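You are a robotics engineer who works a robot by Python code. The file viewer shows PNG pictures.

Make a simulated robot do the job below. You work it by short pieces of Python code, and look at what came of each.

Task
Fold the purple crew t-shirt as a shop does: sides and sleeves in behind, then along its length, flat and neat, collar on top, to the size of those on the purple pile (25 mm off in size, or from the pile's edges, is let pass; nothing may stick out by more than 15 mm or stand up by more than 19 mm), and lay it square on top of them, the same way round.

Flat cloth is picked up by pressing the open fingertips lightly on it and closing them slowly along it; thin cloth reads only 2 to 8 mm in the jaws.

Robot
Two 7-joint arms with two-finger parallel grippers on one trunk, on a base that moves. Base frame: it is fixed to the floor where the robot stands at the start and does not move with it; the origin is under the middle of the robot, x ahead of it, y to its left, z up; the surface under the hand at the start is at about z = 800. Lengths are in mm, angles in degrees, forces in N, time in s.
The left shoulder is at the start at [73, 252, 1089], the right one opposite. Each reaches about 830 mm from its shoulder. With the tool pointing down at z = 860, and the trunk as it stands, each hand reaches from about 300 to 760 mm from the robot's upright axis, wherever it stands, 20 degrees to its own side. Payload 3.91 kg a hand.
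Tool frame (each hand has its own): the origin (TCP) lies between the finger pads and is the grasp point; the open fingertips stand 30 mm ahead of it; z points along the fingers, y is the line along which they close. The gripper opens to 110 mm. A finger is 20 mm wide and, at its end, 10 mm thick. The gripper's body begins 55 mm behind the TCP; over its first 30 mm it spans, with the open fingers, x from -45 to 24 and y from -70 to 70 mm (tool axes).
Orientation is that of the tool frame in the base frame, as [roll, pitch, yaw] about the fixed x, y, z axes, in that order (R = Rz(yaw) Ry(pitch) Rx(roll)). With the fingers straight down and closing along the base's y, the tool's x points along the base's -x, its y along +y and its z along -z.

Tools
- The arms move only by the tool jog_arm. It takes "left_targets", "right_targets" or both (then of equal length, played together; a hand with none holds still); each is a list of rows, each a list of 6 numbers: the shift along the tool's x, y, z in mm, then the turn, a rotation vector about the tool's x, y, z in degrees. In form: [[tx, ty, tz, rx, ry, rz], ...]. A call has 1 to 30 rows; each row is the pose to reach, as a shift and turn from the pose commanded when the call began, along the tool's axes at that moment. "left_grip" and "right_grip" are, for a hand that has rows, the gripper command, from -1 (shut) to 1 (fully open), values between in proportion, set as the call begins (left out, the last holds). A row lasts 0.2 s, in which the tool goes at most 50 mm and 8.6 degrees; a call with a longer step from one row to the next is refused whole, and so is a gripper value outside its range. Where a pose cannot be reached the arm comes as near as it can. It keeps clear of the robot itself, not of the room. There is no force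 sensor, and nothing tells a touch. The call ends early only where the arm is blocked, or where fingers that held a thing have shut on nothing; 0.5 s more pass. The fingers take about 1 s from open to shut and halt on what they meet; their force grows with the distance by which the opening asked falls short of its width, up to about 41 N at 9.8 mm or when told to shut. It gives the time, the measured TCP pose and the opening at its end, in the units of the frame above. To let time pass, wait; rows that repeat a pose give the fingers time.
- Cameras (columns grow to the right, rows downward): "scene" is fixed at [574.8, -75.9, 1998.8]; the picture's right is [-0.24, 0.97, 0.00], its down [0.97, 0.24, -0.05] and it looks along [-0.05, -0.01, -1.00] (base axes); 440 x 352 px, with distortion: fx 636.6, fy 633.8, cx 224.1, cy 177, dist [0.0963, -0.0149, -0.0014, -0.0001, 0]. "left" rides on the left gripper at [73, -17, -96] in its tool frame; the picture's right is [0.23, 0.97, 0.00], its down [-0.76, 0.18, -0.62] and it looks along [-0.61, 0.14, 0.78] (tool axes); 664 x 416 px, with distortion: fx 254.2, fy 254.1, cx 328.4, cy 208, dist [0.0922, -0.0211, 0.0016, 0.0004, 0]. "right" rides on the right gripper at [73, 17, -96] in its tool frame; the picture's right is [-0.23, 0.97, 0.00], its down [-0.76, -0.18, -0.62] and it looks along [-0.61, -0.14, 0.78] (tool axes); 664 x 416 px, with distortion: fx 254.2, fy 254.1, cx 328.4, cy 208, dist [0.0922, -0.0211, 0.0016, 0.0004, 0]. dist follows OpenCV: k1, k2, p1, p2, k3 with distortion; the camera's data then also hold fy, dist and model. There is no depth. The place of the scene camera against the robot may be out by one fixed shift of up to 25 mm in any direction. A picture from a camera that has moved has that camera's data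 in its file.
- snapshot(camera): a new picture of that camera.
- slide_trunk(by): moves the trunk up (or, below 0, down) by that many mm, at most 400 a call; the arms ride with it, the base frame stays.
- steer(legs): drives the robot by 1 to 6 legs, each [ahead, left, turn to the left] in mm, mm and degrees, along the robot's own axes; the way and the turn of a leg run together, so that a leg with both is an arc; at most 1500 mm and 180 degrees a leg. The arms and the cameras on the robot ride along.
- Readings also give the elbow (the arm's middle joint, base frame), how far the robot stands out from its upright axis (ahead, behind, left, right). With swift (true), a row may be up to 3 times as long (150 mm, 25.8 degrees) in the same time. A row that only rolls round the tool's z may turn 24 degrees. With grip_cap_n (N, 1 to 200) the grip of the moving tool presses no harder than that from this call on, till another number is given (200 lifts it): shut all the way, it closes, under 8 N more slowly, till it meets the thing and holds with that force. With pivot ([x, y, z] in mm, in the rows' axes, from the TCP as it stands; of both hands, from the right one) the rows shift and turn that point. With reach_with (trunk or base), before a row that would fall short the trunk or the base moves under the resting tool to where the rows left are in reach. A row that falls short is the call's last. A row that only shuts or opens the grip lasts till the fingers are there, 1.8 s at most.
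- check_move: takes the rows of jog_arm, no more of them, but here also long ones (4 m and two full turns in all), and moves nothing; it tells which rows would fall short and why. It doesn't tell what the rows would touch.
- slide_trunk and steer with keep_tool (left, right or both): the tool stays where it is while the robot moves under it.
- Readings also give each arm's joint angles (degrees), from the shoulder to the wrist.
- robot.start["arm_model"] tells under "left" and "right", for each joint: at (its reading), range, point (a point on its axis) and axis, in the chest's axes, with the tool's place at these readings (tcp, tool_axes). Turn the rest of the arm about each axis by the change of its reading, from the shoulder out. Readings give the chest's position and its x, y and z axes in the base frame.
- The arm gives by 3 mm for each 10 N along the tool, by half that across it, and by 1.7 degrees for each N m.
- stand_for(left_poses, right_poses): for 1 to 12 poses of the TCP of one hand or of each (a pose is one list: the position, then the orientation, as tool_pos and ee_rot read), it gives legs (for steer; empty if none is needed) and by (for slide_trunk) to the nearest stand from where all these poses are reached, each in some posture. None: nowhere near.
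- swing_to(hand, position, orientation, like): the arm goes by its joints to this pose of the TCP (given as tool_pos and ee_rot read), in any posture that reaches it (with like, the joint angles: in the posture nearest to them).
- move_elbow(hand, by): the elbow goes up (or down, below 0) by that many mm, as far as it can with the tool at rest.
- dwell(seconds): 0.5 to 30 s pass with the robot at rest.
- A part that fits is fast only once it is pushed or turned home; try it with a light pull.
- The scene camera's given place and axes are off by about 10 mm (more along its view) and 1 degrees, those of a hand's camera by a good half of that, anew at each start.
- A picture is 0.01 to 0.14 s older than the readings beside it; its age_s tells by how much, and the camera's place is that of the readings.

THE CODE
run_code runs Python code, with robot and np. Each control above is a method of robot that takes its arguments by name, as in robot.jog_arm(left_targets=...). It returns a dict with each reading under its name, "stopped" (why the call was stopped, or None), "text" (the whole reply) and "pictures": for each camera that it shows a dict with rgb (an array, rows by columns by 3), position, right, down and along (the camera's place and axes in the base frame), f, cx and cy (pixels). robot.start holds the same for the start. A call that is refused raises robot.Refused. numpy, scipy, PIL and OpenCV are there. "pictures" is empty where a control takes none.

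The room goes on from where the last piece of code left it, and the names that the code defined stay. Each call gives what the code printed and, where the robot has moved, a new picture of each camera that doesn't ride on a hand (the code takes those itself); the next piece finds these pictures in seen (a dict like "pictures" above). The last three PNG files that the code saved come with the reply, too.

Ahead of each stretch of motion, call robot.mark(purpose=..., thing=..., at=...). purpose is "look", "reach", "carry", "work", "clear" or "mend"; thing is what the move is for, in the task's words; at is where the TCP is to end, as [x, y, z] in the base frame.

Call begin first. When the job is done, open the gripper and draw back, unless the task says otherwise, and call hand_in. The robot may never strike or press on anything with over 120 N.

Request:
begin()

```text
The code runs in /workdir/runs/start0.
time_s: 0.0
left_tool_pos: [427.6, 70.5, 1109.9]
left_ee_rot: [179.7, -0.1, -180.0]
left_grip_width: 110.2
left_joint angles: [149.5, 24.4, -87.8, 101.5, 119.0, -98.4, 79.7]
left_elbow: [347.9, 362.1, 1242.0]
right_tool_pos: [361.7, -283.7, 1112.4]
right_ee_rot: [-179.8, 0.3, -179.5]
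right_grip_width: 110.2
right_joint angles: [23.0, 132.5, 32.4, 122.8, 135.8, -82.6, 44.7]
right_elbow: [128.8, -486.1, 1319.8]
trunk travel left (down, up): [-353.0, 162.0]
robot x, y, heading: [-1.0, -3.5, 0.1]
stands out: [470.0, 310.0, 420.0, 560.0]
chest position: [55.6, 0.0, 1098.5]
chest axes: [[0.861, 0.0, -0.5086], [0.0, 1.0, 0.0], [0.5086, 0.0, 0.861]]
at 0 s; pictures: scene
```

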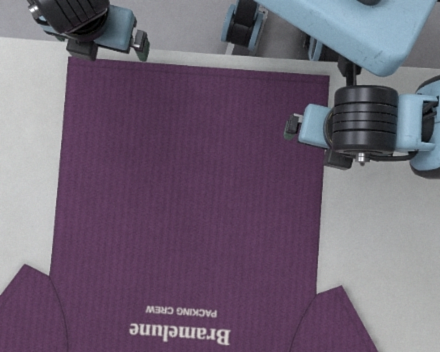

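```python
from PIL import Image
import cv2, json
print(robot.start.keys())
print(robot.start['arm_model'])
P={}
for c in ['scene','left','right']:
    r=robot.snapshot(camera=c)
    p=r['pictures'][c]; P[c]=p
    print(c,{k:v for k,v in p.items() if k!='rgb'})
    Image.fromarray(p['rgb']).resize((p['rgb'].shape[1]*2,p['rgb'].shape[0]*2),Image.LANCZOS).save(f'{c}0.png')
print(r['text'])
```

```text
dict_keys(['stopped', 'text', 'time_s', 'left_tool_pos', 'left_ee_rot', 'left_grip_width', 'left_joint angles', 'left_elbow', 'right_tool_pos', 'right_ee_rot', 'right_grip_width', 'right_joint angles', 'right_elbow', 'trunk travel left (down, up)', 'robot x, y, heading', 'stands out', 'chest position', 'chest axes', 'pictures', 'arm_model'])
{'left': {'at': [149.52, 24.4, -87.8, 101.49, 118.97, -98.37, 79.73], 'range': [[-66.0, 170.0], [-23.0, 147.0], [-147.0, 147.0], [2.0, 144.0], [-164.0, 164.0], [-115.0, 115.0], [-172.0, 172.0]], 'point': [[20.0, 182.0, 0.0], [20.0, 252.0, 0.0], [66.1, 293.2, 78.4], [179.0, 362.2, 272.4], [201.6, 273.1, 318.5], [218.5, 69.6, 362.7], [246.4, 69.9, 315.2]], 'axis': [[0.0, -1.0, 0.0], [-0.8618, 0.0, 0.5073], [-0.462, -0.4131, -0.7848], [0.8692, -0.0349, -0.4933], [-0.0807, 0.9741, -0.2113], [-0.8478, -0.1786, -0.4994], [-0.5068, -0.0045, 0.862]], 'slides': [False, False, False, False, False, False, False], 'tcp': [314.8, 70.5, 198.9], 'tool_axes': [[-0.8621, -0.0002, -0.5068], [-0.0025, 1.0, 0.0038], [0.5068, 0.0045, -0.862]]}, 'right': {'at': [23.0, 132.52, 32.38, 122.76, 135.78, -82.64, 44.69], 'range': [[-66.0, 170.0], [-23.0, 147.0], [-147.0, 147.0], [2.0, 144.0], [-164.0, 164.0], [-115.0, 115.0], [-172.0, 172.0]], 'point': [[20.0, -182.0, 0.0], [20.0, -252.0, 0.0], [-6.4, -325.6, 62.1], [-49.2, -486.4, 227.8], [19.8, -430.0, 279.0], [159.1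, -283.1, 330.5], [187.3, -283.3, 283.3]], 'axis': [[0.0, -1.0, 0.0], [-0.9205, 0.0, -0.3908], [-0.2641, -0.7371, 0.6221], [-0.7362, 0.5707, 0.3637], [0.6669, 0.7032, 0.2465], [0.6079, -0.7047, 0.3658], [0.5128, -0.0032, -0.8585]], 'slides': [False, False, False, False, False, False, False], 'tcp': [256.6, -283.7, 167.4], 'tool_axes': [[-0.8585, -0.0088, -0.5128], [-0.0059, 1.0, -0.0073], [0.5128, -0.0032, -0.8585]]}}
scene {'position': array([ 574.8,  -75.9, 1998.8]), 'right': array([-0.2388,  0.9711,  0.    ]), 'down': array([ 0.9696,  0.2384, -0.0548]), 'along': array([-0.0532, -0.0131, -0.9985]), 'f': 636.6, 'cx': 224.1, 'cy': 177.0, 'fy': 633.8, 'dist': array([ 0.0963, -0.0149, -0.0014, -0.0001,  0.    ]), 'model': 'radial', 'age_s': 0.044}
left {'position': array([ 354.9,   53.5, 1206. ]), 'right': array([-0.2277,  0.9737,  0.0039]), 'down': array([0.7629, 0.176 , 0.6221]), 'along': array([ 0.6051,  0.1446, -0.7829]), 'f': 254.2, 'cx': 328.4, 'cy': 208.0, 'fy': 254.1, 'dist': array([ 0.0922, -0.0211,  0.0016,  0.0004,  0.    ]), 'model': 'radial', 'age_s': 0.021}
right {'position': array([ 287.6, -268.2, 1207.3]), 'right': array([ 0.218 ,  0.9759, -0.0032]), 'down': array([ 0.7603, -0.1678,  0.6275]), 'along': array([ 0.6118, -0.1393, -0.7786]), 'f': 254.2, 'cx': 328.4, 'cy': 208.0, 'fy': 254.1, 'dist': array([ 0.0922, -0.0211,  0.0016,  0.0004,  0.    ]), 'model': 'radial', 'age_s': 0.048}
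taken
at 0 s; pictures: scene0.png, left0.png, right0.png
```

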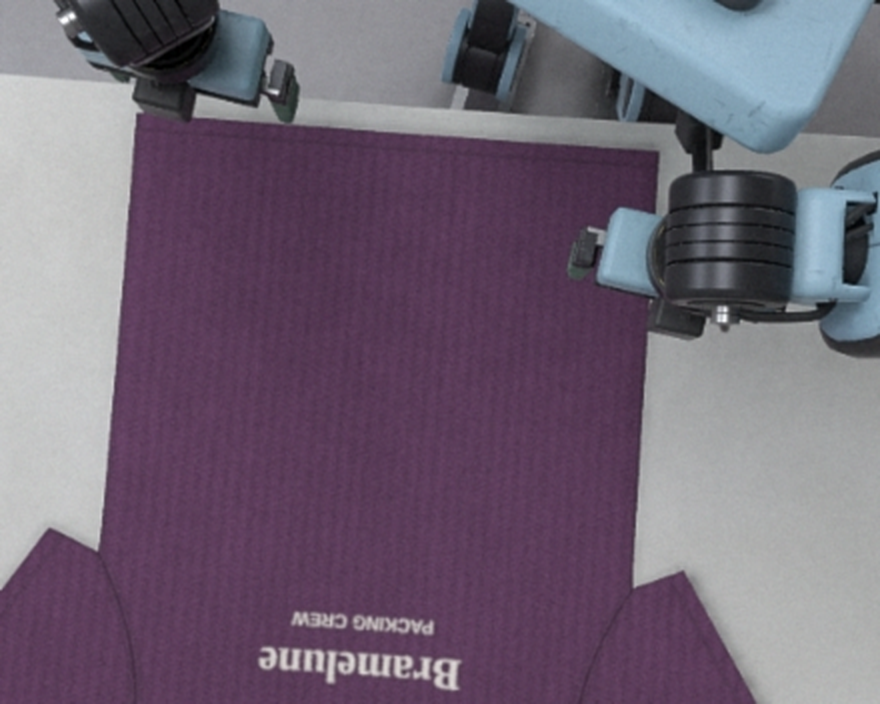

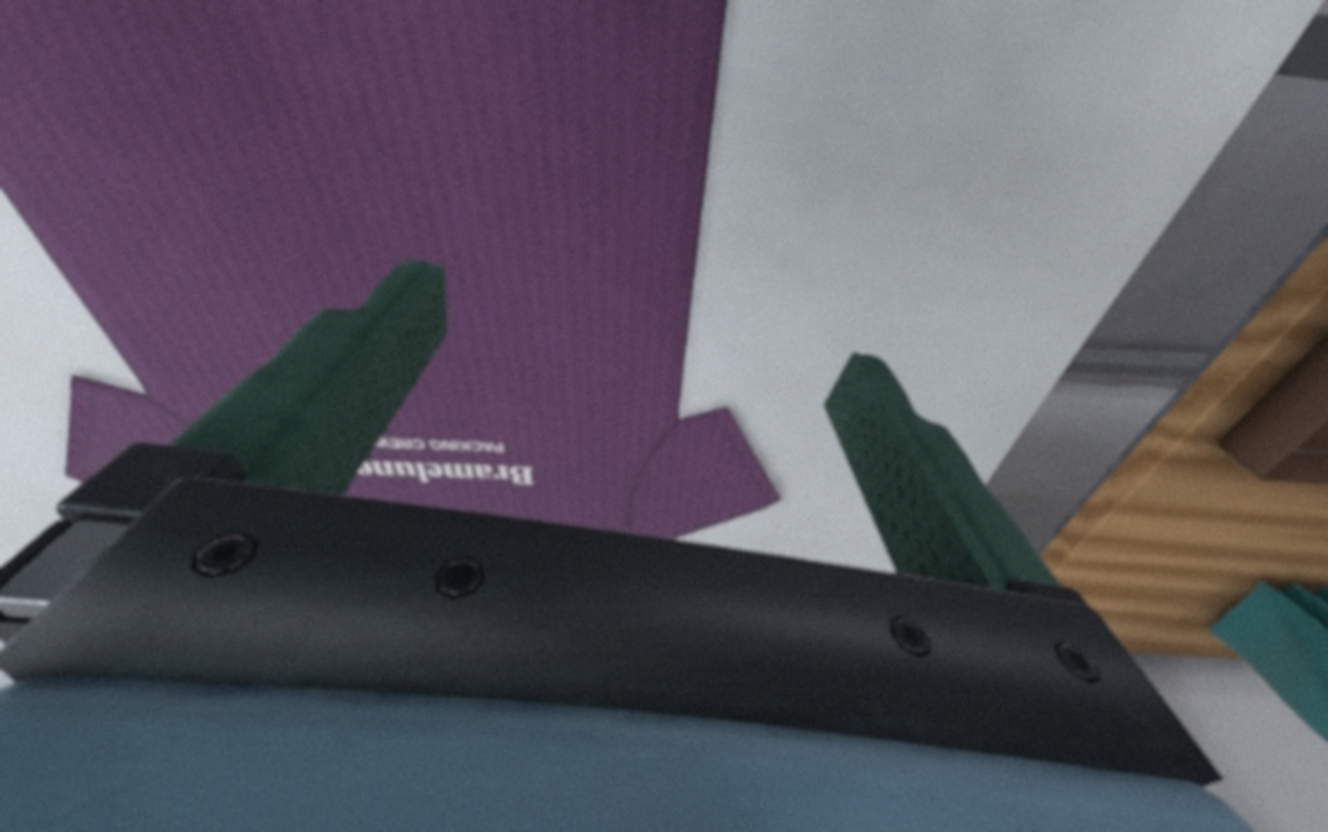

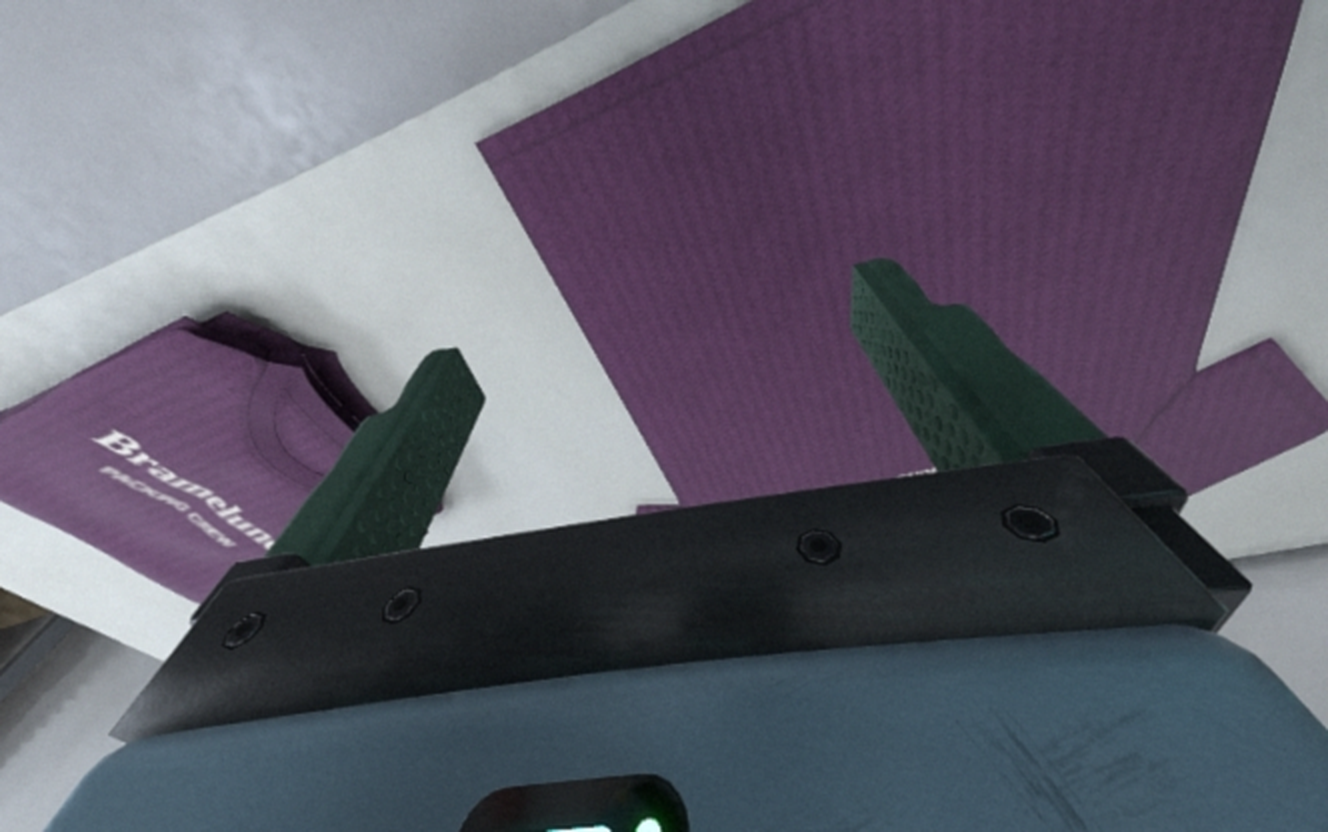

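```python
from scipy.spatial.transform import Rotation as Rot
from PIL import ImageDraw
def proj(p,X):
    X=np.asarray(X,float); d=X-p['position']
    z=d@p['along']; x=d@p['right']/z; y=d@p['down']/z
    k1,k2,p1,p2,k3=p['dist']; r2=x*x+y*y
    g=1+k1*r2+k2*r2**2+k3*r2**3
    xd=x*g+2*p1*x*y+p2*(r2+2*x*x); yd=y*g+p1*(r2+2*y*y)+2*p2*x*y
    u=p['f']*xd+p['cx']; v=p['fy']*yd+p['cy']
    bad=(z<=0)|(r2>3.2)
    return np.stack([np.where(bad,-1e4,u),np.where(bad,-1e4,v)],-1)
def ray(p,u,v):
    K=np.array([[p['f'],0,p['cx']],[0,p['fy'],p['cy']],[0,0,1]])
    n=cv2.undistortPointsIter(np.array([[[u,v]]],float),K,np.array(p['dist']),None,None,(3,100,1e-9))[0,0]
    d=p['along']+n[0]*p['right']+n[1]*p['down']
    return d/np.linalg.norm(d)
def back(p,u,v,z=800):
    d=ray(p,u,v); t=(z-p['position'][2])/d[2]
    return p['position']+t*d
def ortho(p,xr=(150,1250),yr=(-1100,700),z=800,s=1.0,grid=100,name=None):
    # picture up = +x, picture left = +y
    xs=np.arange(xr[1],xr[0],-1/s); ys=np.arange(yr[1],yr[0],-1/s)
    X,Y=np.meshgrid(xs,ys,indexing='ij')
    uv=proj(p,np.stack([X,Y,np.full_like(X,z)],-1)).astype(np.float32)
    im=cv2.remap(p['rgb'],uv[...,0],uv[...,1],cv2.INTER_CUBIC)
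    I=Image.fromarray(im)
    if grid:
        D=ImageDraw.Draw(I,'RGBA')
        for x in range(int(np.ceil(xr[0]/grid)*grid),int(xr[1])+1,grid):
            D.line([(0,(xr[1]-x)*s),(I.size[0],(xr[1]-x)*s)],fill=(255,255,0,80)); D.text((2,(xr[1]-x)*s),str(x),fill=(255,0,0,255))
        for y in range(int(np.ceil(yr[0]/grid)*grid),int(yr[1])+1,grid):
            D.line([((yr[1]-y)*s,0),((yr[1]-y)*s,I.size[1])],fill=(255,255,0,80)); D.text(((yr[1]-y)*s+2,2),str(y),fill=(255,0,0,255))
    if name: I.save(name)
    return I
for c in P: ortho(P[c],s=0.8,name=f'o_{c}.png')
```

```text
at 0 s; pictures: o_scene.png, o_left.png, o_right.png
```

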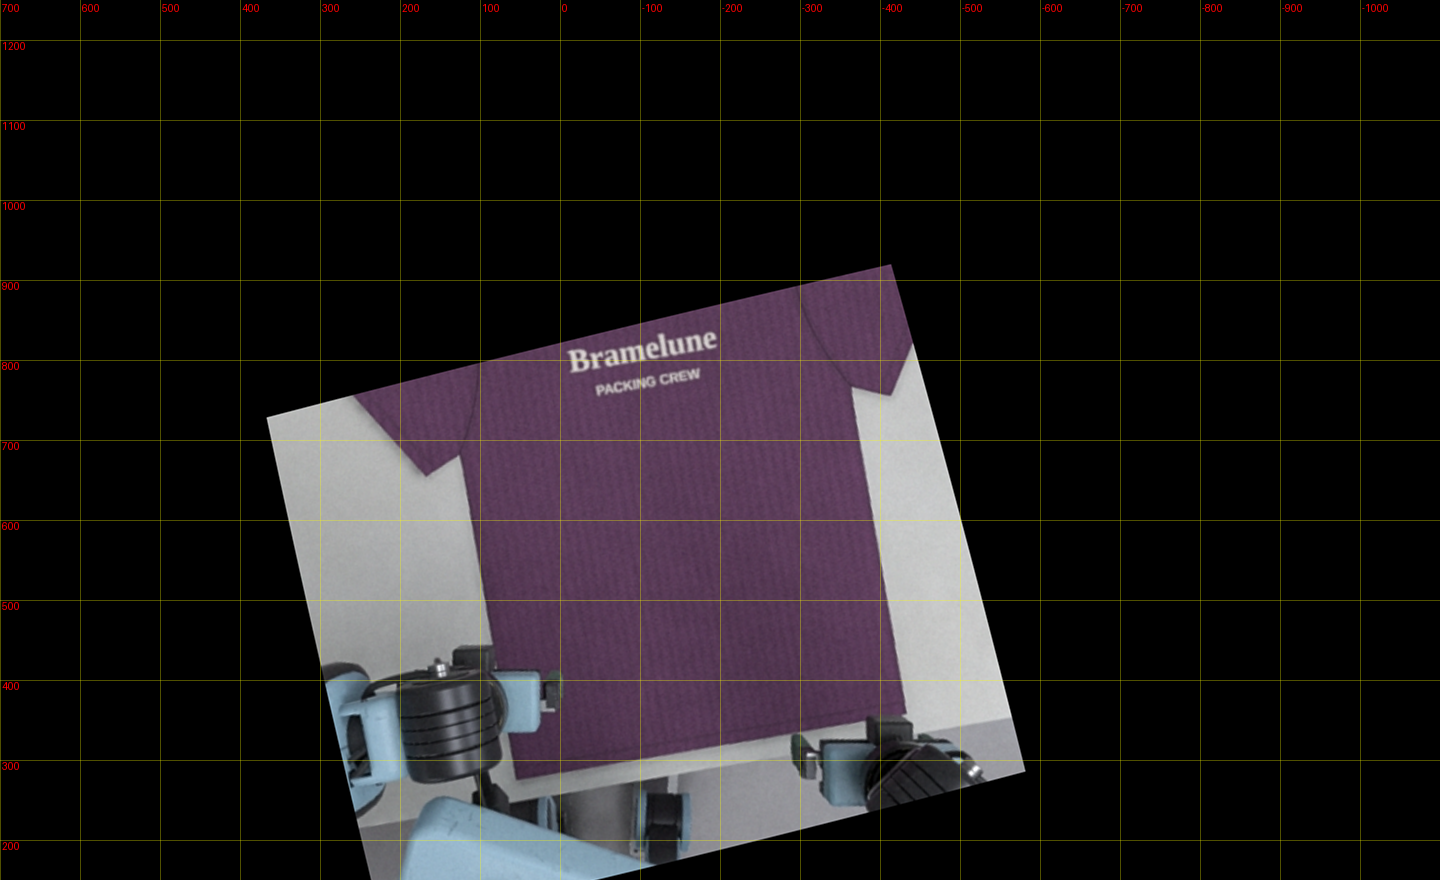

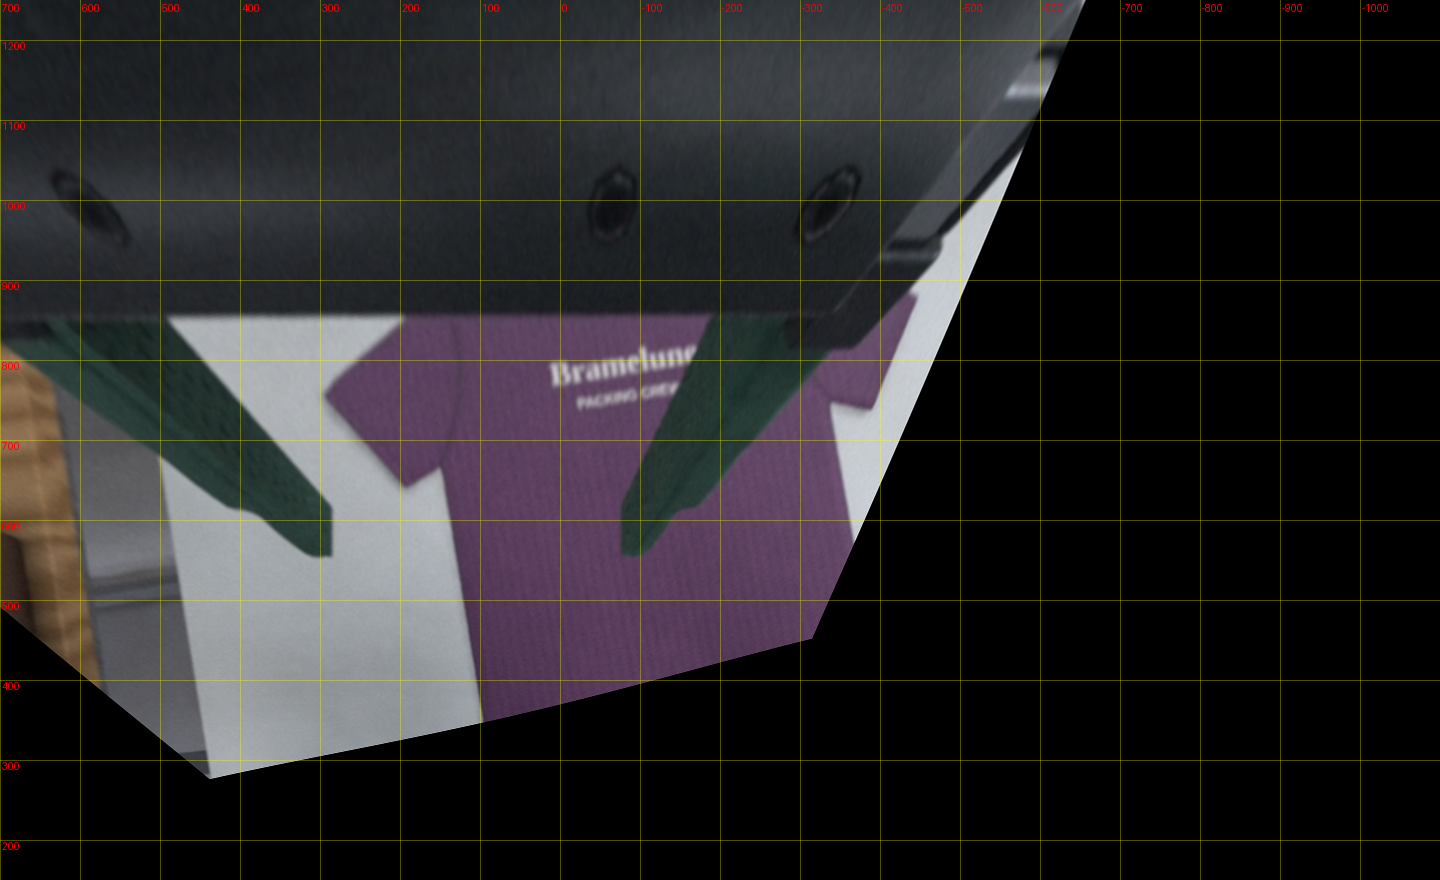

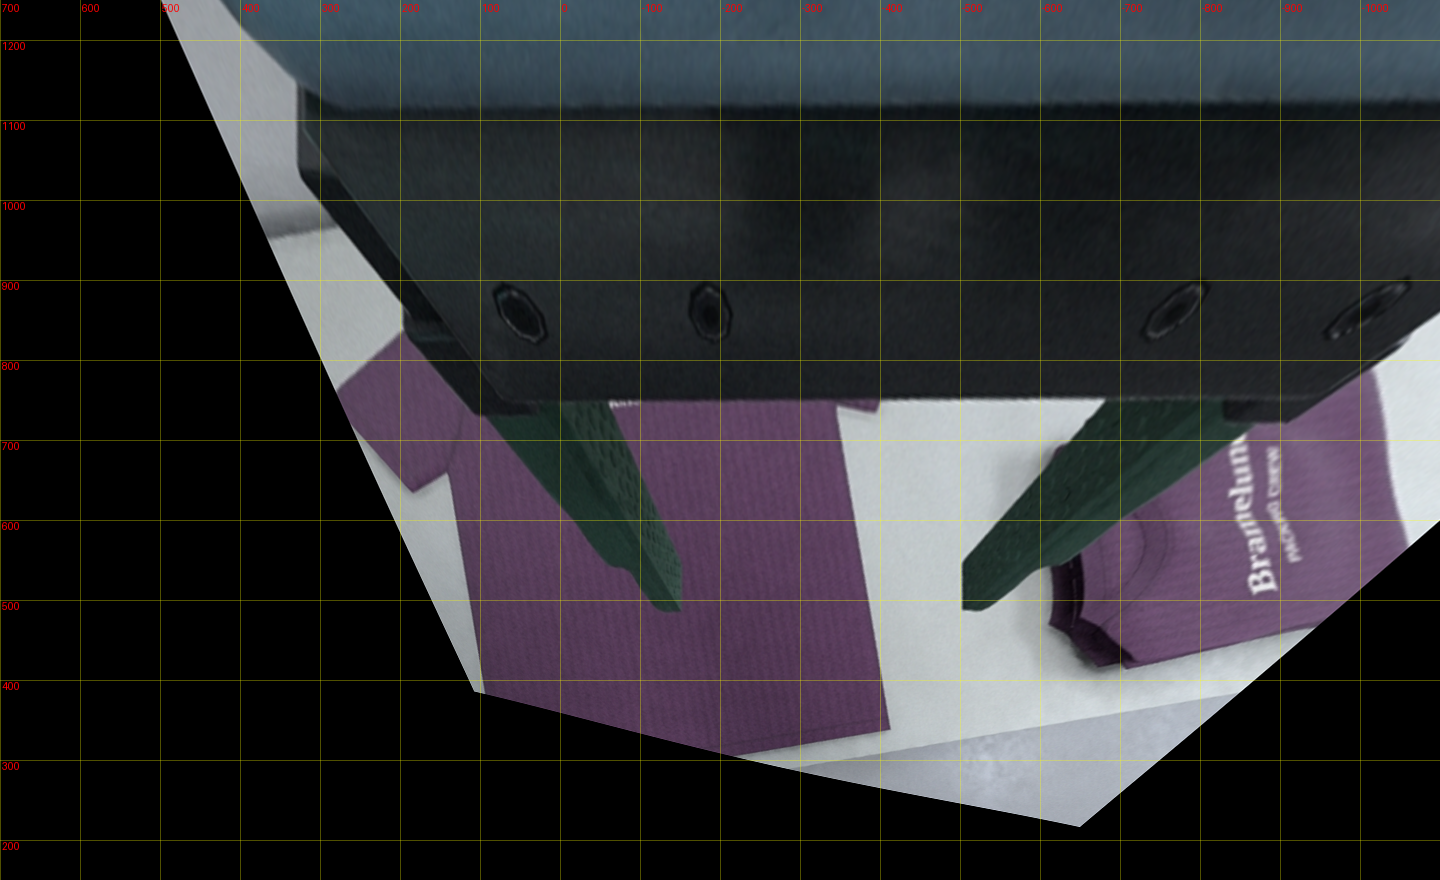

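```python
import time
th=np.radians(9.7)
def W(u,v,z): return np.array([u*np.cos(th)-v*np.sin(th),u*np.sin(th)+v*np.cos(th),z])
def UV(X): X=np.asarray(X); return np.array([X[0]*np.cos(th)+X[1]*np.sin(th),-X[0]*np.sin(th)+X[1]*np.cos(th),X[2]])
for x in [700,760,800,850,900,950,1000]:
    for pitch in [0,30]:
        R=Rot.from_euler('y',-pitch,degrees=True)*Rot.from_euler('xyz',[180,0,180],degrees=True)
        e=list(R.as_euler('xyz',degrees=True))
        try:
            r=robot.stand_for(left_poses=[[x,150,830]+e])
            print(x,pitch,r['text'])
        except Exception as ex: print(x,pitch,ex)
print(r)
```

```text
700 0 legs: [[150.0, 0.0, 0.0]]
by: 0.0
700 30 legs: [[75.0, 0.0, 0.0]]
by: 0.0
760 0 legs: [[150.0, -75.0, 0.0], [0.0, 0.0, -15.0]]
by: 0.0
760 30 legs: [[75.0, 0.0, 0.0]]
by: -100.0
800 0 legs: [[150.0, -75.0, 0.0], [0.0, 0.0, -15.0]]
by: 0.0
800 30 legs: [[150.0, 0.0, 0.0]]
by: 0.0
850 0 legs: [[225.0, -225.0, 0.0], [0.0, 0.0, -30.0]]
by: 100.0
850 30 legs: [[150.0, -75.0, 0.0], [0.0, 0.0, -15.0]]
by: 0.0
900 0 legs: [[225.0, -225.0, 0.0], [0.0, 0.0, -30.0]]
by: 100.0
900 30 legs: [[225.0, -75.0, 0.0], [0.0, 0.0, -15.0]]
by: 100.0
950 0 legs: None
by: None
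950 30 legs: [[225.0, -225.0, 0.0], [0.0, 0.0, -30.0]]
by: 100.0
1000 0 legs: None
by: None
1000 30 legs: [[225.0, -225.0, 0.0], [0.0, 0.0, -30.0]]
by: 100.0
{'stopped': None, 'text': 'legs: [[225.0, -225.0, 0.0], [0.0, 0.0, -30.0]]\nby: 100.0', 'legs': [[225.0, -225.0, 0.0], [0.0, 0.0, -30.0]], 'by': 100.0, 'pictures': {}}
at 0 s; pictures: scene
```

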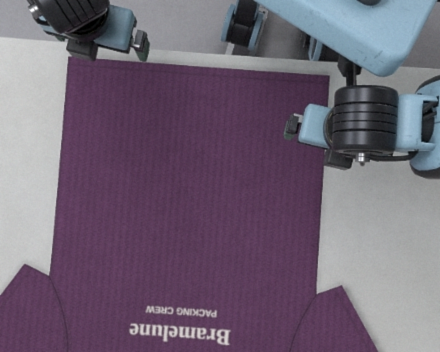

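```python
S=dict(robot.start)
def Rof(e): return Rot.from_euler('xyz',e,degrees=True)
def cur(h): return np.array(S[h+'_tool_pos'],float),Rof(S[h+'_ee_rot'])
def rel(p0,R0,p,R):
    return list(R0.inv().apply(np.asarray(p)-p0))+list((R0.inv()*R).as_rotvec(degrees=True))
RD=Rof([180,0,180])
def Rz(a): return Rot.from_euler('z',a,degrees=True)
def Ry(a): return Rot.from_euler('y',a,degrees=True)
def Rx(a): return Rot.from_euler('x',a,degrees=True)
p0,R0=cur('left')
for x in [650,700,750,800,850]:
    for pitch in [0,30]:
        r=robot.check_move(left_targets=[rel(p0,R0,[x,200,830],Ry(-pitch)*RD)])
        print(x,pitch,r['text'])
print(r)
```

```text
650 0 every row is in reach
650 30 every row is in reach
700 0 every row is in reach
700 30 every row is in reach
750 0 left hand would fall short: row 1 (row 1: the arm is stretched; short by 54.0 mm and 0.0 degrees; no clear posture reaches the last pose from here; it does with the base 100.0 mm ahead and 0.0 to the left; it does with the tool turned by [0.0, -30.0, 0.0] degrees about the base axes; with reach_with the robot looks for a place from which the rows are in reach)
750 30 every row is in reach
800 0 left hand would fall short: row 1 (row 1: the arm is stretched; short by 117.0 mm and 0.0 degrees; no clear posture reaches the last pose from here; it does with the base 200.0 mm ahead and 0.0 to the left; with reach_with the robot looks for a place from which the rows are in reach)
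800 30 every row is in reach
850 0 left hand would fall short: row 1 (row 1: the arm is stretched; short by 176.0 mm and 0.0 degrees; no clear posture reaches the last pose from here; it does with the base 200.0 mm ahead and 0.0 to the left; with reach_with the robot looks for a place from which the rows are in reach)
850 30 left hand would fall short: row 1 (row 1: the arm is stretched; short by 70.0 mm and 4.0 degrees; no clear posture reaches the last pose from here; it does with the base 100.0 mm ahead and 0.0 to the left; with reach_with the robot looks for a place from which the rows are in reach)
{'stopped': None, 'text': 'left hand would fall short: row 1 (row 1: the arm is stretched; short by 70.0 mm and 4.0 degrees; no clear posture reaches the last pose from here; it does with the base 100.0 mm ahead and 0.0 to the left; with reach_with the robot looks for a place from which the rows are in reach)', 'left hand would fall short': 'row 1 (row 1: the arm is stretched; short by 70.0 mm and 4.0 degrees; no clear posture reaches the last pose from here; it does with the base 100.0 mm ahead and 0.0 to the left; with reach_with the robot looks for a place from which the rows are in reach)', 'pictures': {}}
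at 0 s; pictures: scene
```

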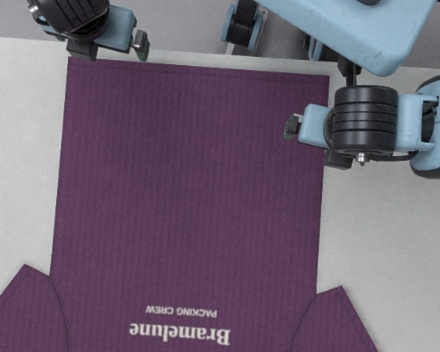

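```python
AM=robot.start['arm_model']
def fk(h,q,full=False):
    m=AM[h]; T=np.eye(4); pts=[]
    for i in range(7):
        a=np.array(m['axis'][i]); a/=np.linalg.norm(a); c=np.array(m['point'][i])
        pts.append(T[:3,:3]@c+T[:3,3])
        r=cv2.Rodrigues(a*np.radians(q[i]-m['at'][i]))[0]
        Ti=np.eye(4); Ti[:3,:3]=r; Ti[:3,3]=c-r@c; T=T@Ti
    p=T[:3,:3]@np.array(m['tcp'])+T[:3,3]; R=T[:3,:3]@np.array(m['tool_axes']).T
    return (p,R,pts) if full else (p,R)
def chest(s=None):
    s=s or S
    return np.array(s['chest position']),np.array(s['chest axes']).T
for h in ['left','right']:
    p,R,pts=fk(h,S[h+'_joint angles'],True); c,C=chest()
    print(C@p+c,Rot.from_matrix(C@R).as_euler('xyz',degrees=True),[np.round(C@x+c) for x in pts])
CAM={}
for h in ['left','right']:
    p,R=cur(h); c=P[h]
    CAM[h]={k:R.inv().apply(c[k]) for k in ['right','down','along']}; CAM[h]['position']=R.inv().apply(c['position']-p)
def vcam(h,p,R):
    c=dict(P[h]); 
    for k in ['right','down','along']: c[k]=R.apply(CAM[h][k])
    c['position']=np.asarray(p)+R.apply(CAM[h]['position']); return c
pile=[W(290,-670,850),W(570,-670,850),W(570,-1010,850),W(290,-1010,850),W(290,-670,850)]
shirt=[W(663,81,800),W(796,163,800),W(900,20,800),W(960,-120,800),W(960,-300,800),W(900,-440,800),W(796,-587,800),W(663,-505,800),W(680,-459,800),W(264,-459,800),W(264,35,800),W(680,35,800),W(663,81,800)]
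def preview(h,p,R,polys):
    c=vcam(h,p,R); im=P[h]['rgb'].copy()
    for pl in polys: cv2.polylines(im,[proj(c,np.array(pl)).astype(np.int32)],False,(255,255,0),1)
    return im
pl,Rl=W(600,-130,1200),Rz(9.7)*Ry(-10)*RD
pr,Rr=W(330,-680,1230),Rz(-50)*Ry(10)*RD
Image.fromarray(np.vstack([preview('left',pl,Rl,[shirt]),preview('right',pr,Rr,[pile])])).save('pv.png')
print(robot.check_move(left_targets=[rel(*cur('left'),pl,Rl)],right_targets=[rel(*cur('right'),pr,Rr)])['text'])
```

```text
[ 427.6528466    70.57978678 1109.49756202] [ 1.79711811e+02 -1.73742843e-01  1.79969428e+02] [array([  73.,  182., 1088.]), array([  73.,  252., 1088.]), array([ 152.,  293., 1132.]), array([ 348.,  362., 1242.]), array([ 391.,  273., 1270.]), array([ 428.,   70., 1300.]), array([ 428.,   70., 1244.])]
[ 361.53879778 -283.46766683 1112.0307089 ] [-179.85901602    0.28570711 -179.46983428] [array([  73., -182., 1088.]), array([  73., -252., 1088.]), array([  82., -326., 1155.]), array([ 129., -486., 1320.]), array([ 214., -430., 1329.]), array([ 361., -283., 1302.]), array([ 361., -283., 1247.])]
left hand would fall short: row 1 (row 1: the arm would meet the robot's body; short by 26.0 mm and 2.0 degrees; no clear posture reaches the last pose from here; it does with the base 100.0 mm ahead and 0.0 to the left; it does with the tool turned by [5.0, -30.0, 0.0] degrees about the base axes; with reach_with the robot looks for a place from which the rows are in reach)
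right hand would fall short: row 1 (row 1: joint 2, 5, 6 at its end (1 is at the shoulder); short by 7.0 mm and 1.0 degrees; the last pose is in reach with the trunk moved by 50.0 mm; with reach_with the robot looks for a place from which the rows are in reach)
at 0 s; pictures: scene, pv.png
```

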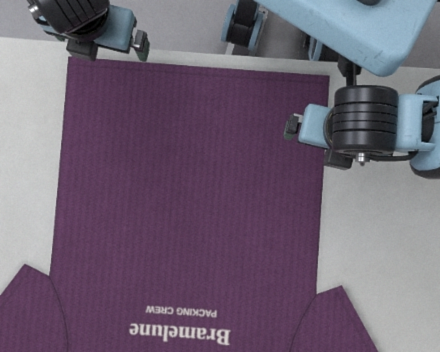

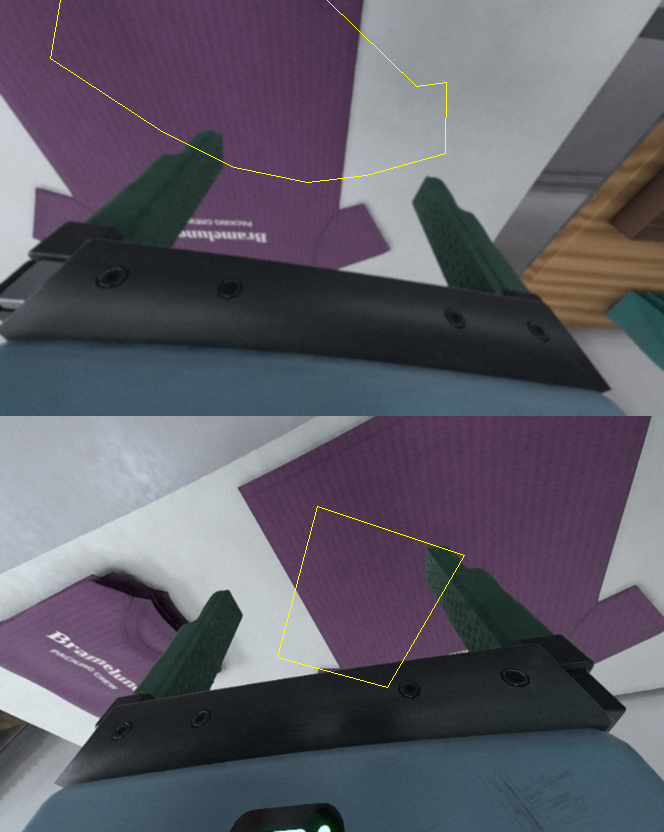

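```python
def upd(r):
    for k,v in r.items():
        if k not in('pictures','text','stopped'): S[k]=v
    if r.get('stopped'): print('STOPPED:',r['stopped'])
    return r
def show():
    print('t',S['time_s'],'base',S['robot x, y, heading'],'uv',np.round(UV(list(S['robot x, y, heading'][:2])+[0])[:2]),'chest',S['chest position'],S['chest axes'][0],'out',S['stands out'])
    for h in['left','right']:
        print(h,'uvz',np.round(UV(S[h+'_tool_pos']),1),S[h+'_ee_rot'],'w',S[h+'_grip_width'],'q',S[h+'_joint angles'])
def leg_to(u,v,hd):
    x,y,a=S['robot x, y, heading']; t=W(u,v,0)[:2]-[x,y]; a_=np.radians(a)
    d=np.array([t[0]*np.cos(a_)+t[1]*np.sin(a_),-t[0]*np.sin(a_)+t[1]*np.cos(a_)])
    ph=np.radians(hd-a)
    if abs(ph)>1e-4:
        A=np.array([[np.sin(ph),-(1-np.cos(ph))],[1-np.cos(ph),np.sin(ph)]])/ph
        d=np.linalg.solve(A,d)
    return [float(d[0]),float(d[1]),float(hd-a)]
HIST=[]
def snap(*cs):
    out={}
    for c in cs:
        p=robot.snapshot(camera=c)['pictures'][c]; out[c]=p; HIST.append((c,S['time_s'],p))
    return out
def big(p,name,k=2): Image.fromarray(p['rgb']).resize((p['rgb'].shape[1]*k,p['rgb'].shape[0]*k),Image.LANCZOS).save(name)
robot.mark(purpose='reach',thing='purple crew t-shirt',at=list(W(410,-142,1110)))
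r=upd(robot.steer(legs=[leg_to(-10,-212,9.7)])); show()
P1=snap('left','right','scene')
big(P1['left'],'l.png'); big(P1['right'],'r.png')
```

```text
t 2.8 base [24.7, -206.2, 9.6] uv [ -10. -207.] chest [80.8, -195.6, 1098.6] [0.8489, 0.1439, -0.5086] out [470.0, 310.0, 420.0, 560.0]
left uvz [ 418.8 -136.5 1109.9] [179.7, -0.1, -170.4] w 110.2 q [149.5, 24.4, -87.8, 101.5, 119.0, -98.4, 79.7]
right uvz [ 352.2 -490.9 1112.2] [-179.8, 0.3, -169.9] w 110.2 q [23.0, 132.5, 32.4, 122.8, 135.8, -82.6, 44.7]
at 3 s; pictures: scene, l.png, r.png
```

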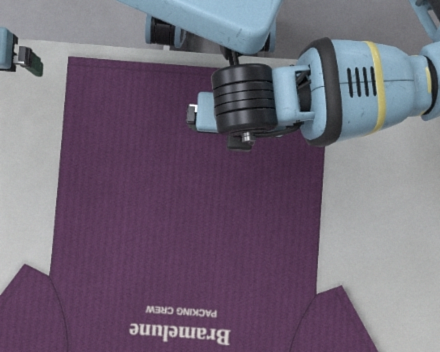

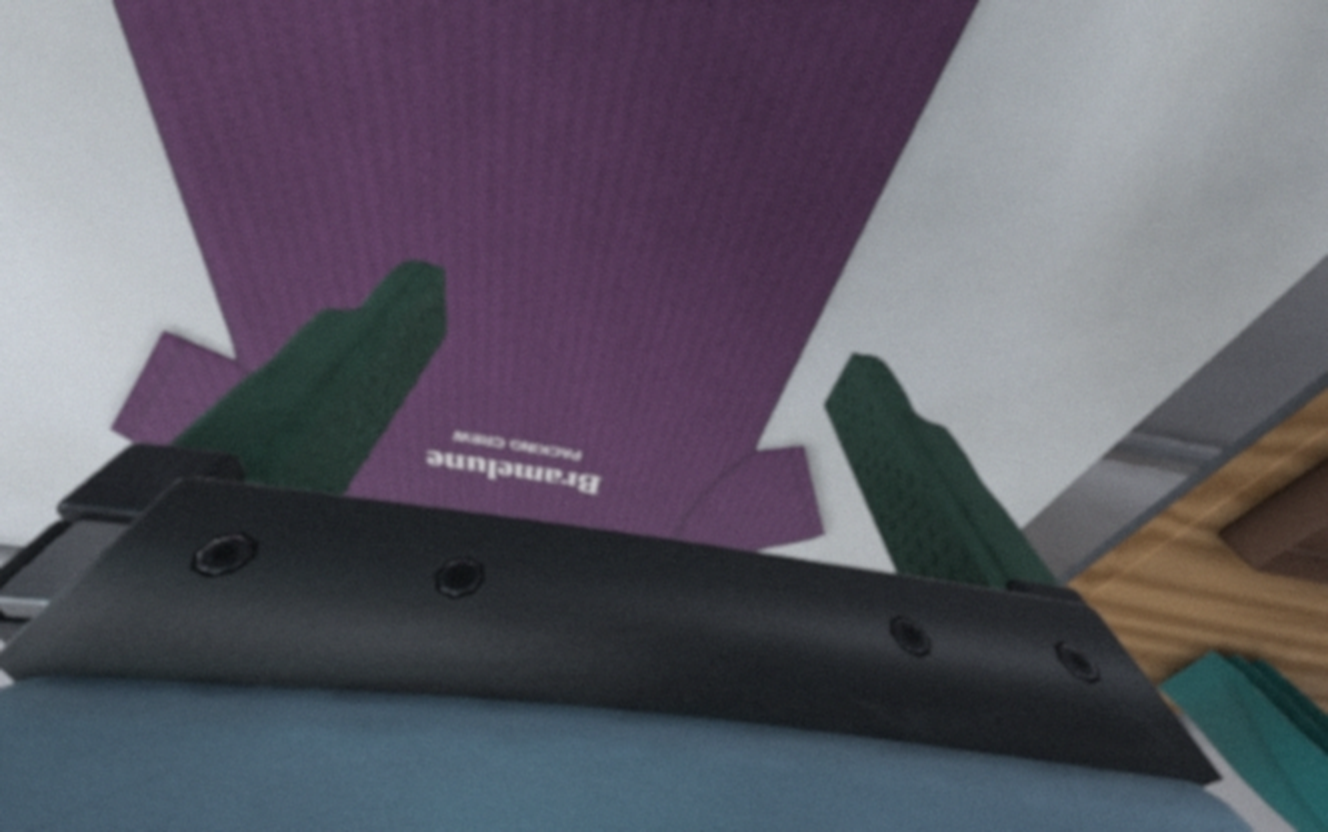

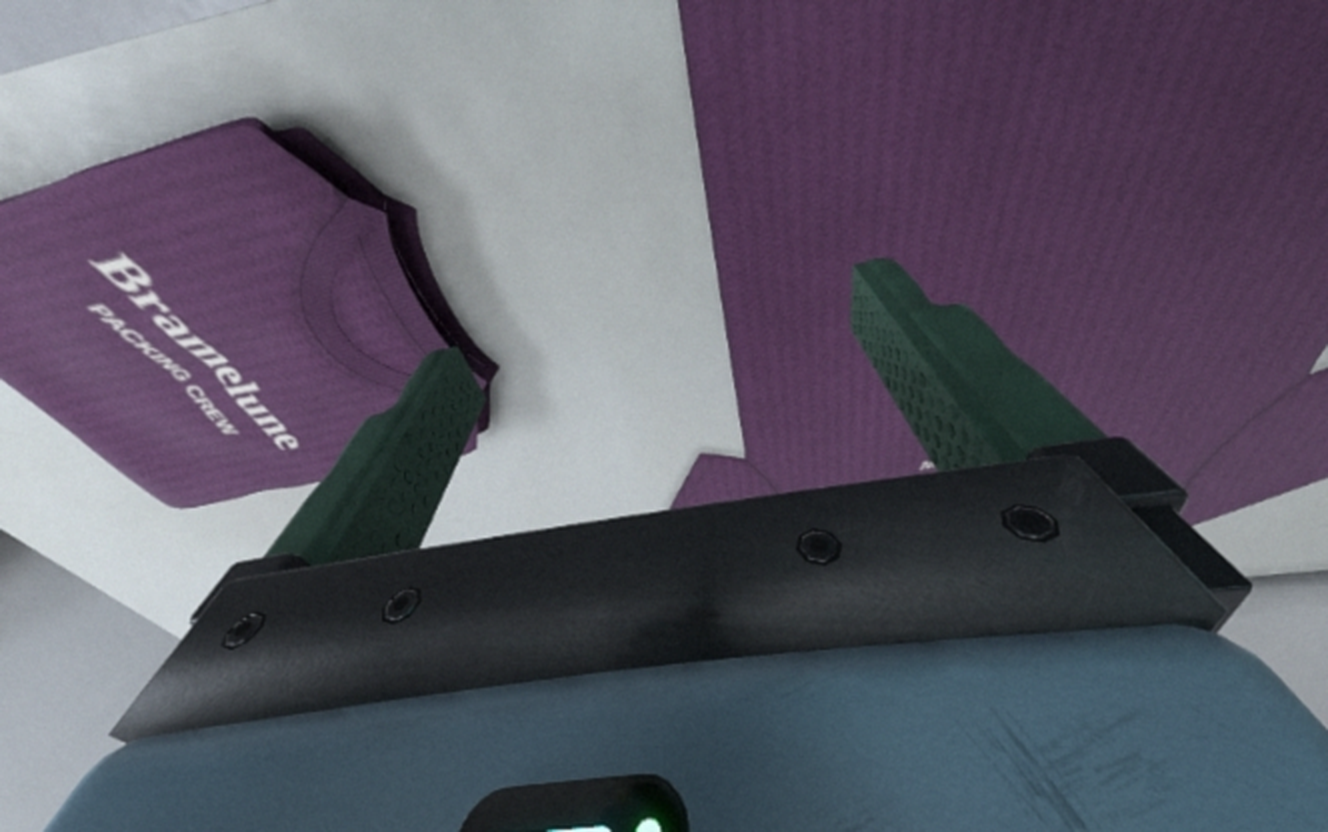

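```python
def orthoT(p,ur=(150,1100),vr=(-1200,450),z=800,s=1.0,grid=100,name=None,polys=()):
    us=np.arange(ur[1],ur[0],-1/s); vs=np.arange(vr[1],vr[0],-1/s)
    U,V=np.meshgrid(us,vs,indexing='ij')
    X=np.stack([U*np.cos(th)-V*np.sin(th),U*np.sin(th)+V*np.cos(th),np.full_like(U,z)],-1)
    uv=proj(p,X).astype(np.float32)
    I=Image.fromarray(cv2.remap(p['rgb'],uv[...,0],uv[...,1],cv2.INTER_CUBIC))
    D=ImageDraw.Draw(I,'RGBA')
    if grid:
        for x in range(int(np.ceil(ur[0]/grid)*grid),int(ur[1])+1,grid):
            D.line([(0,(ur[1]-x)*s),(I.size[0],(ur[1]-x)*s)],fill=(255,255,0,60)); D.text((2,(ur[1]-x)*s),str(x),fill=(255,60,0,255))
        for y in range(int(np.ceil(vr[0]/grid)*grid),int(vr[1])+1,grid):
            D.line([((vr[1]-y)*s,0),((vr[1]-y)*s,I.size[1])],fill=(255,255,0,60)); D.text(((vr[1]-y)*s+2,2),str(y),fill=(255,60,0,255))
    for pl in polys: D.line([((vr[1]-b)*s,(ur[1]-a)*s) for a,b in pl],fill=(0,255,255,200))
    if name: I.save(name)
    return I
def tri(obs):
    A=np.zeros((3,3)); b=np.zeros(3)
    for p,u,v in obs:
        d=ray(p,u,v); M=np.eye(3)-np.outer(d,d); A+=M; b+=M@p['position']
    X=np.linalg.solve(A,b)
    return X,[float(np.round(np.linalg.norm(proj(p,X)-[u,v]),1)) for p,u,v in obs]
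h2=lambda a:(a/2-0.25)
for n,a,b in [('B',(93,440),(90,262)),('corner',(187,317),(250,118)),('neck',(303,366),(386,211))]:
    X,e=tri([(P['right'],h2(a[0]),h2(a[1])),(P1['right'],h2(b[0]),h2(b[1]))]); print(n,UV(X).round(),e)
X,e=tri([(P['left'],h2(728),h2(407)),(P1['left'],h2(805),h2(447)),(P['right'],h2(1272),h2(339))]); print('sleeve',UV(X).round(),e)
orthoT(P1['right'],z=835,vr=(-1200,-500),ur=(200,800),s=1.5,name='o.png')
def TR(yaw=0,tilt=0,roll=0): return Rz(9.7+yaw)*Ry(-tilt)*Rx(roll)*RD
pl,Rl=W(480,-40,1160),TR(-10,25)
pr,Rr=W(320,-700,1170),TR(-35,5)
pile=[W(300,-680,835),W(570,-680,835),W(570,-1020,835),W(300,-1020,835),W(300,-680,835)]
Image.fromarray(np.vstack([preview('left',pl,Rl,[shirt]),preview('right',pr,Rr,[pile])])).save('pv.png')
print(robot.check_move(left_targets=[rel(*cur('left'),pl,Rl)],right_targets=[rel(*cur('right'),pr,Rr)])['text'])
```

```text
B [ 340. -883.  854.] [0.3, 0.5]
corner [ 287. -743.  821.] [0.6, 0.8]
neck [ 352. -686.  833.] [0.5, 0.6]
sleeve [671.  87. 791.] [0.5, 0.8, 1.1]
every row is in reach
at 3 s; pictures: scene, o.png, pv.png
```

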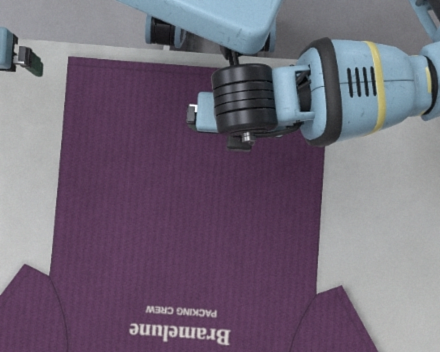

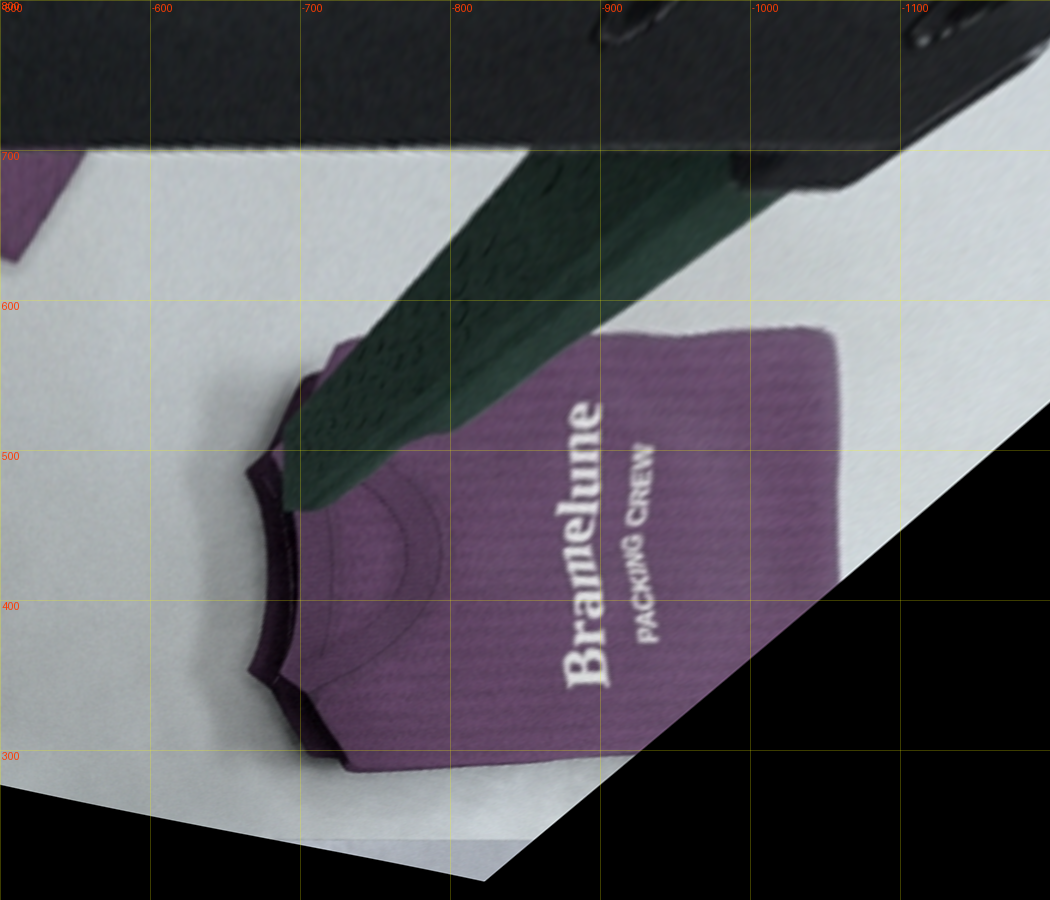

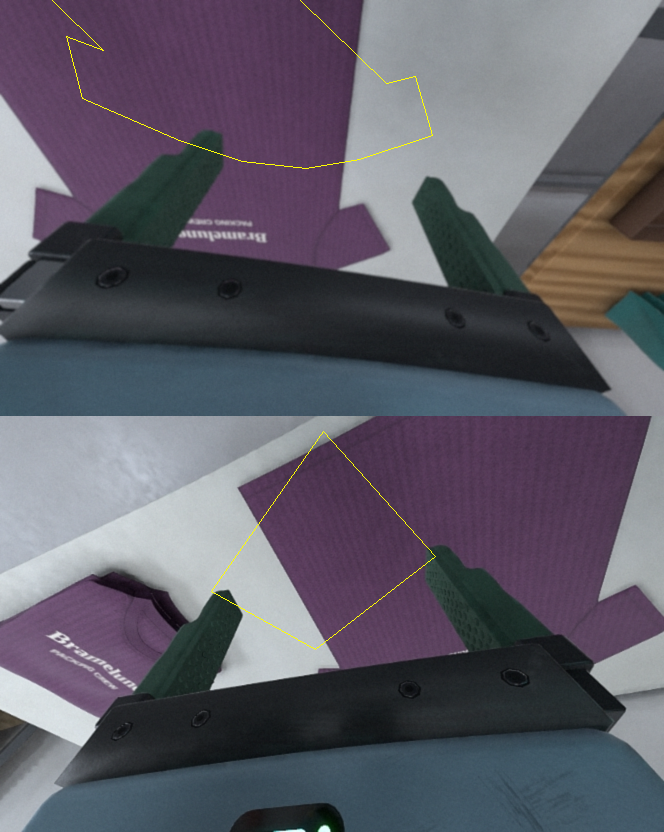

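```python
from scipy.spatial.transform import Slerp
CMD={h:cur(h) for h in['left','right']}
def seg(a,b,n,ease=True):
    (p0,R0),(p1,R1)=a,b; out=[]; rv=(R0.inv()*R1).as_rotvec()
    for i in range(1,n+1):
        t=i/n
        if ease: t=0.5*t+0.5*(3*t*t-2*t**3)
        out.append((np.asarray(p0)*(1-t)+np.asarray(p1)*t,R0*Rot.from_rotvec(rv*t)))
    return out
def nsteps(a,b,step=45,ang=8):
    return max(1,int(np.ceil(1.25*max(np.linalg.norm(np.asarray(a[0])-b[0])/step,np.degrees((a[1].inv()*b[1]).magnitude())/ang))))
def rows_of(h,poses): return [[float(x) for x in rel(*CMD[h],p,R)] for p,R in poses]
def chk(**paths):
    return robot.check_move(**{h+'_targets':rows_of(h,ps) for h,ps in paths.items()})['text']
def play(left=None,right=None,**kw):
    paths={h:p for h,p in[('left',left),('right',right)] if p}
    r=upd(robot.jog_arm(**{h+'_targets':rows_of(h,ps) for h,ps in paths.items()},**kw))
    for h,ps in paths.items():
        p,R=cur(h); e=np.linalg.norm(p-ps[-1][0]); a=np.degrees((R.inv()*ps[-1][1]).magnitude())
        if r['stopped'] or 'short' in r['text'] or e>6: 
            print(h,'off by',round(e,1),round(a,1)); print(r['text']); CMD[h]=cur(h)
        else: CMD[h]=ps[-1]
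    return r
def goto(left=None,right=None,step=45,ang=8,**kw):
    T={h:p for h,p in[('left',left),('right',right)] if p}
    n=max(nsteps(CMD[h],T[h],step,ang) for h in T)
    return play(**{h:seg(CMD[h],T[h],n) for h in T},**kw)
CMD={h:cur(h) for h in['left','right']}
pl,Rl=W(480,-40,1160),TR(-10,25)
pr,Rr=W(320,-730,1190),TR(-30,5)
print(chk(left=[(pl,Rl)],right=[(pr,Rr)]))
robot.mark(purpose='look',thing='collar of the t-shirt and the purple pile',at=list(pr))
r=goto(left=(pl,Rl),right=(pr,Rr)); print(r['text']); show()
P2=snap('left','right','scene')
big(P2['right'],'r.png')
orthoT(P2['left'],z=797,vr=(-700,300),ur=(400,1100),s=1.3,name='ol.png')
orthoT(P2['right'],z=840,vr=(-1200,-500),ur=(200,800),s=1.5,name='o.png')
```

```text
every row is in reach
time_s: 4.8
left_tool_pos: [479.6, 42.1, 1159.6]
left_ee_rot: [-180.0, 24.9, 179.7]
left_grip_width: 110.2
left_joint angles: [151.9, 41.8, -84.3, 108.9, 99.7, -94.1, 59.0]
left_elbow: [246.0, 291.1, 1230.0]
right_tool_pos: [438.0, -665.9, 1190.4]
right_ee_rot: [-180.0, 4.8, 159.9]
right_grip_width: 110.2
right_joint angles: [53.8, 124.5, -1.4, 99.0, 123.9, -103.0, 35.9]
right_elbow: [140.1, -719.9, 1272.9]
left joints allow a turn about the tool's z of: [230.0, -110.0]
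right joints allow a turn about the tool's z of: [150.0, -210.0]
trunk travel left (down, up): [-353.0, 162.0]
robot x, y, heading: [24.7, -206.4, 9.6]
stands out: [520.0, 310.0, 520.0, 600.0]
chest position: [80.6, -195.5, 1098.8]
chest axes: [[0.8491, 0.1438, -0.5083], [-0.167, 0.986, 0.0], [0.5012, 0.0849, 0.8612]]
t 4.8 base [24.7, -206.4, 9.6] uv [ -10. -208.] chest [80.6, -195.5, 1098.8] [0.8491, 0.1438, -0.5083] out [520.0, 310.0, 520.0, 600.0]
left uvz [ 479.8  -39.3 1159.6] [-180.0, 24.9, 179.7] w 110.2 q [151.9, 41.8, -84.3, 108.9, 99.7, -94.1, 59.0]
right uvz [ 319.5 -730.2 1190.4] [-180.0, 4.8, 159.9] w 110.2 q [53.8, 124.5, -1.4, 99.0, 123.9, -103.0, 35.9]
at 5 s; pictures: scene, r.png, ol.png, o.png
```

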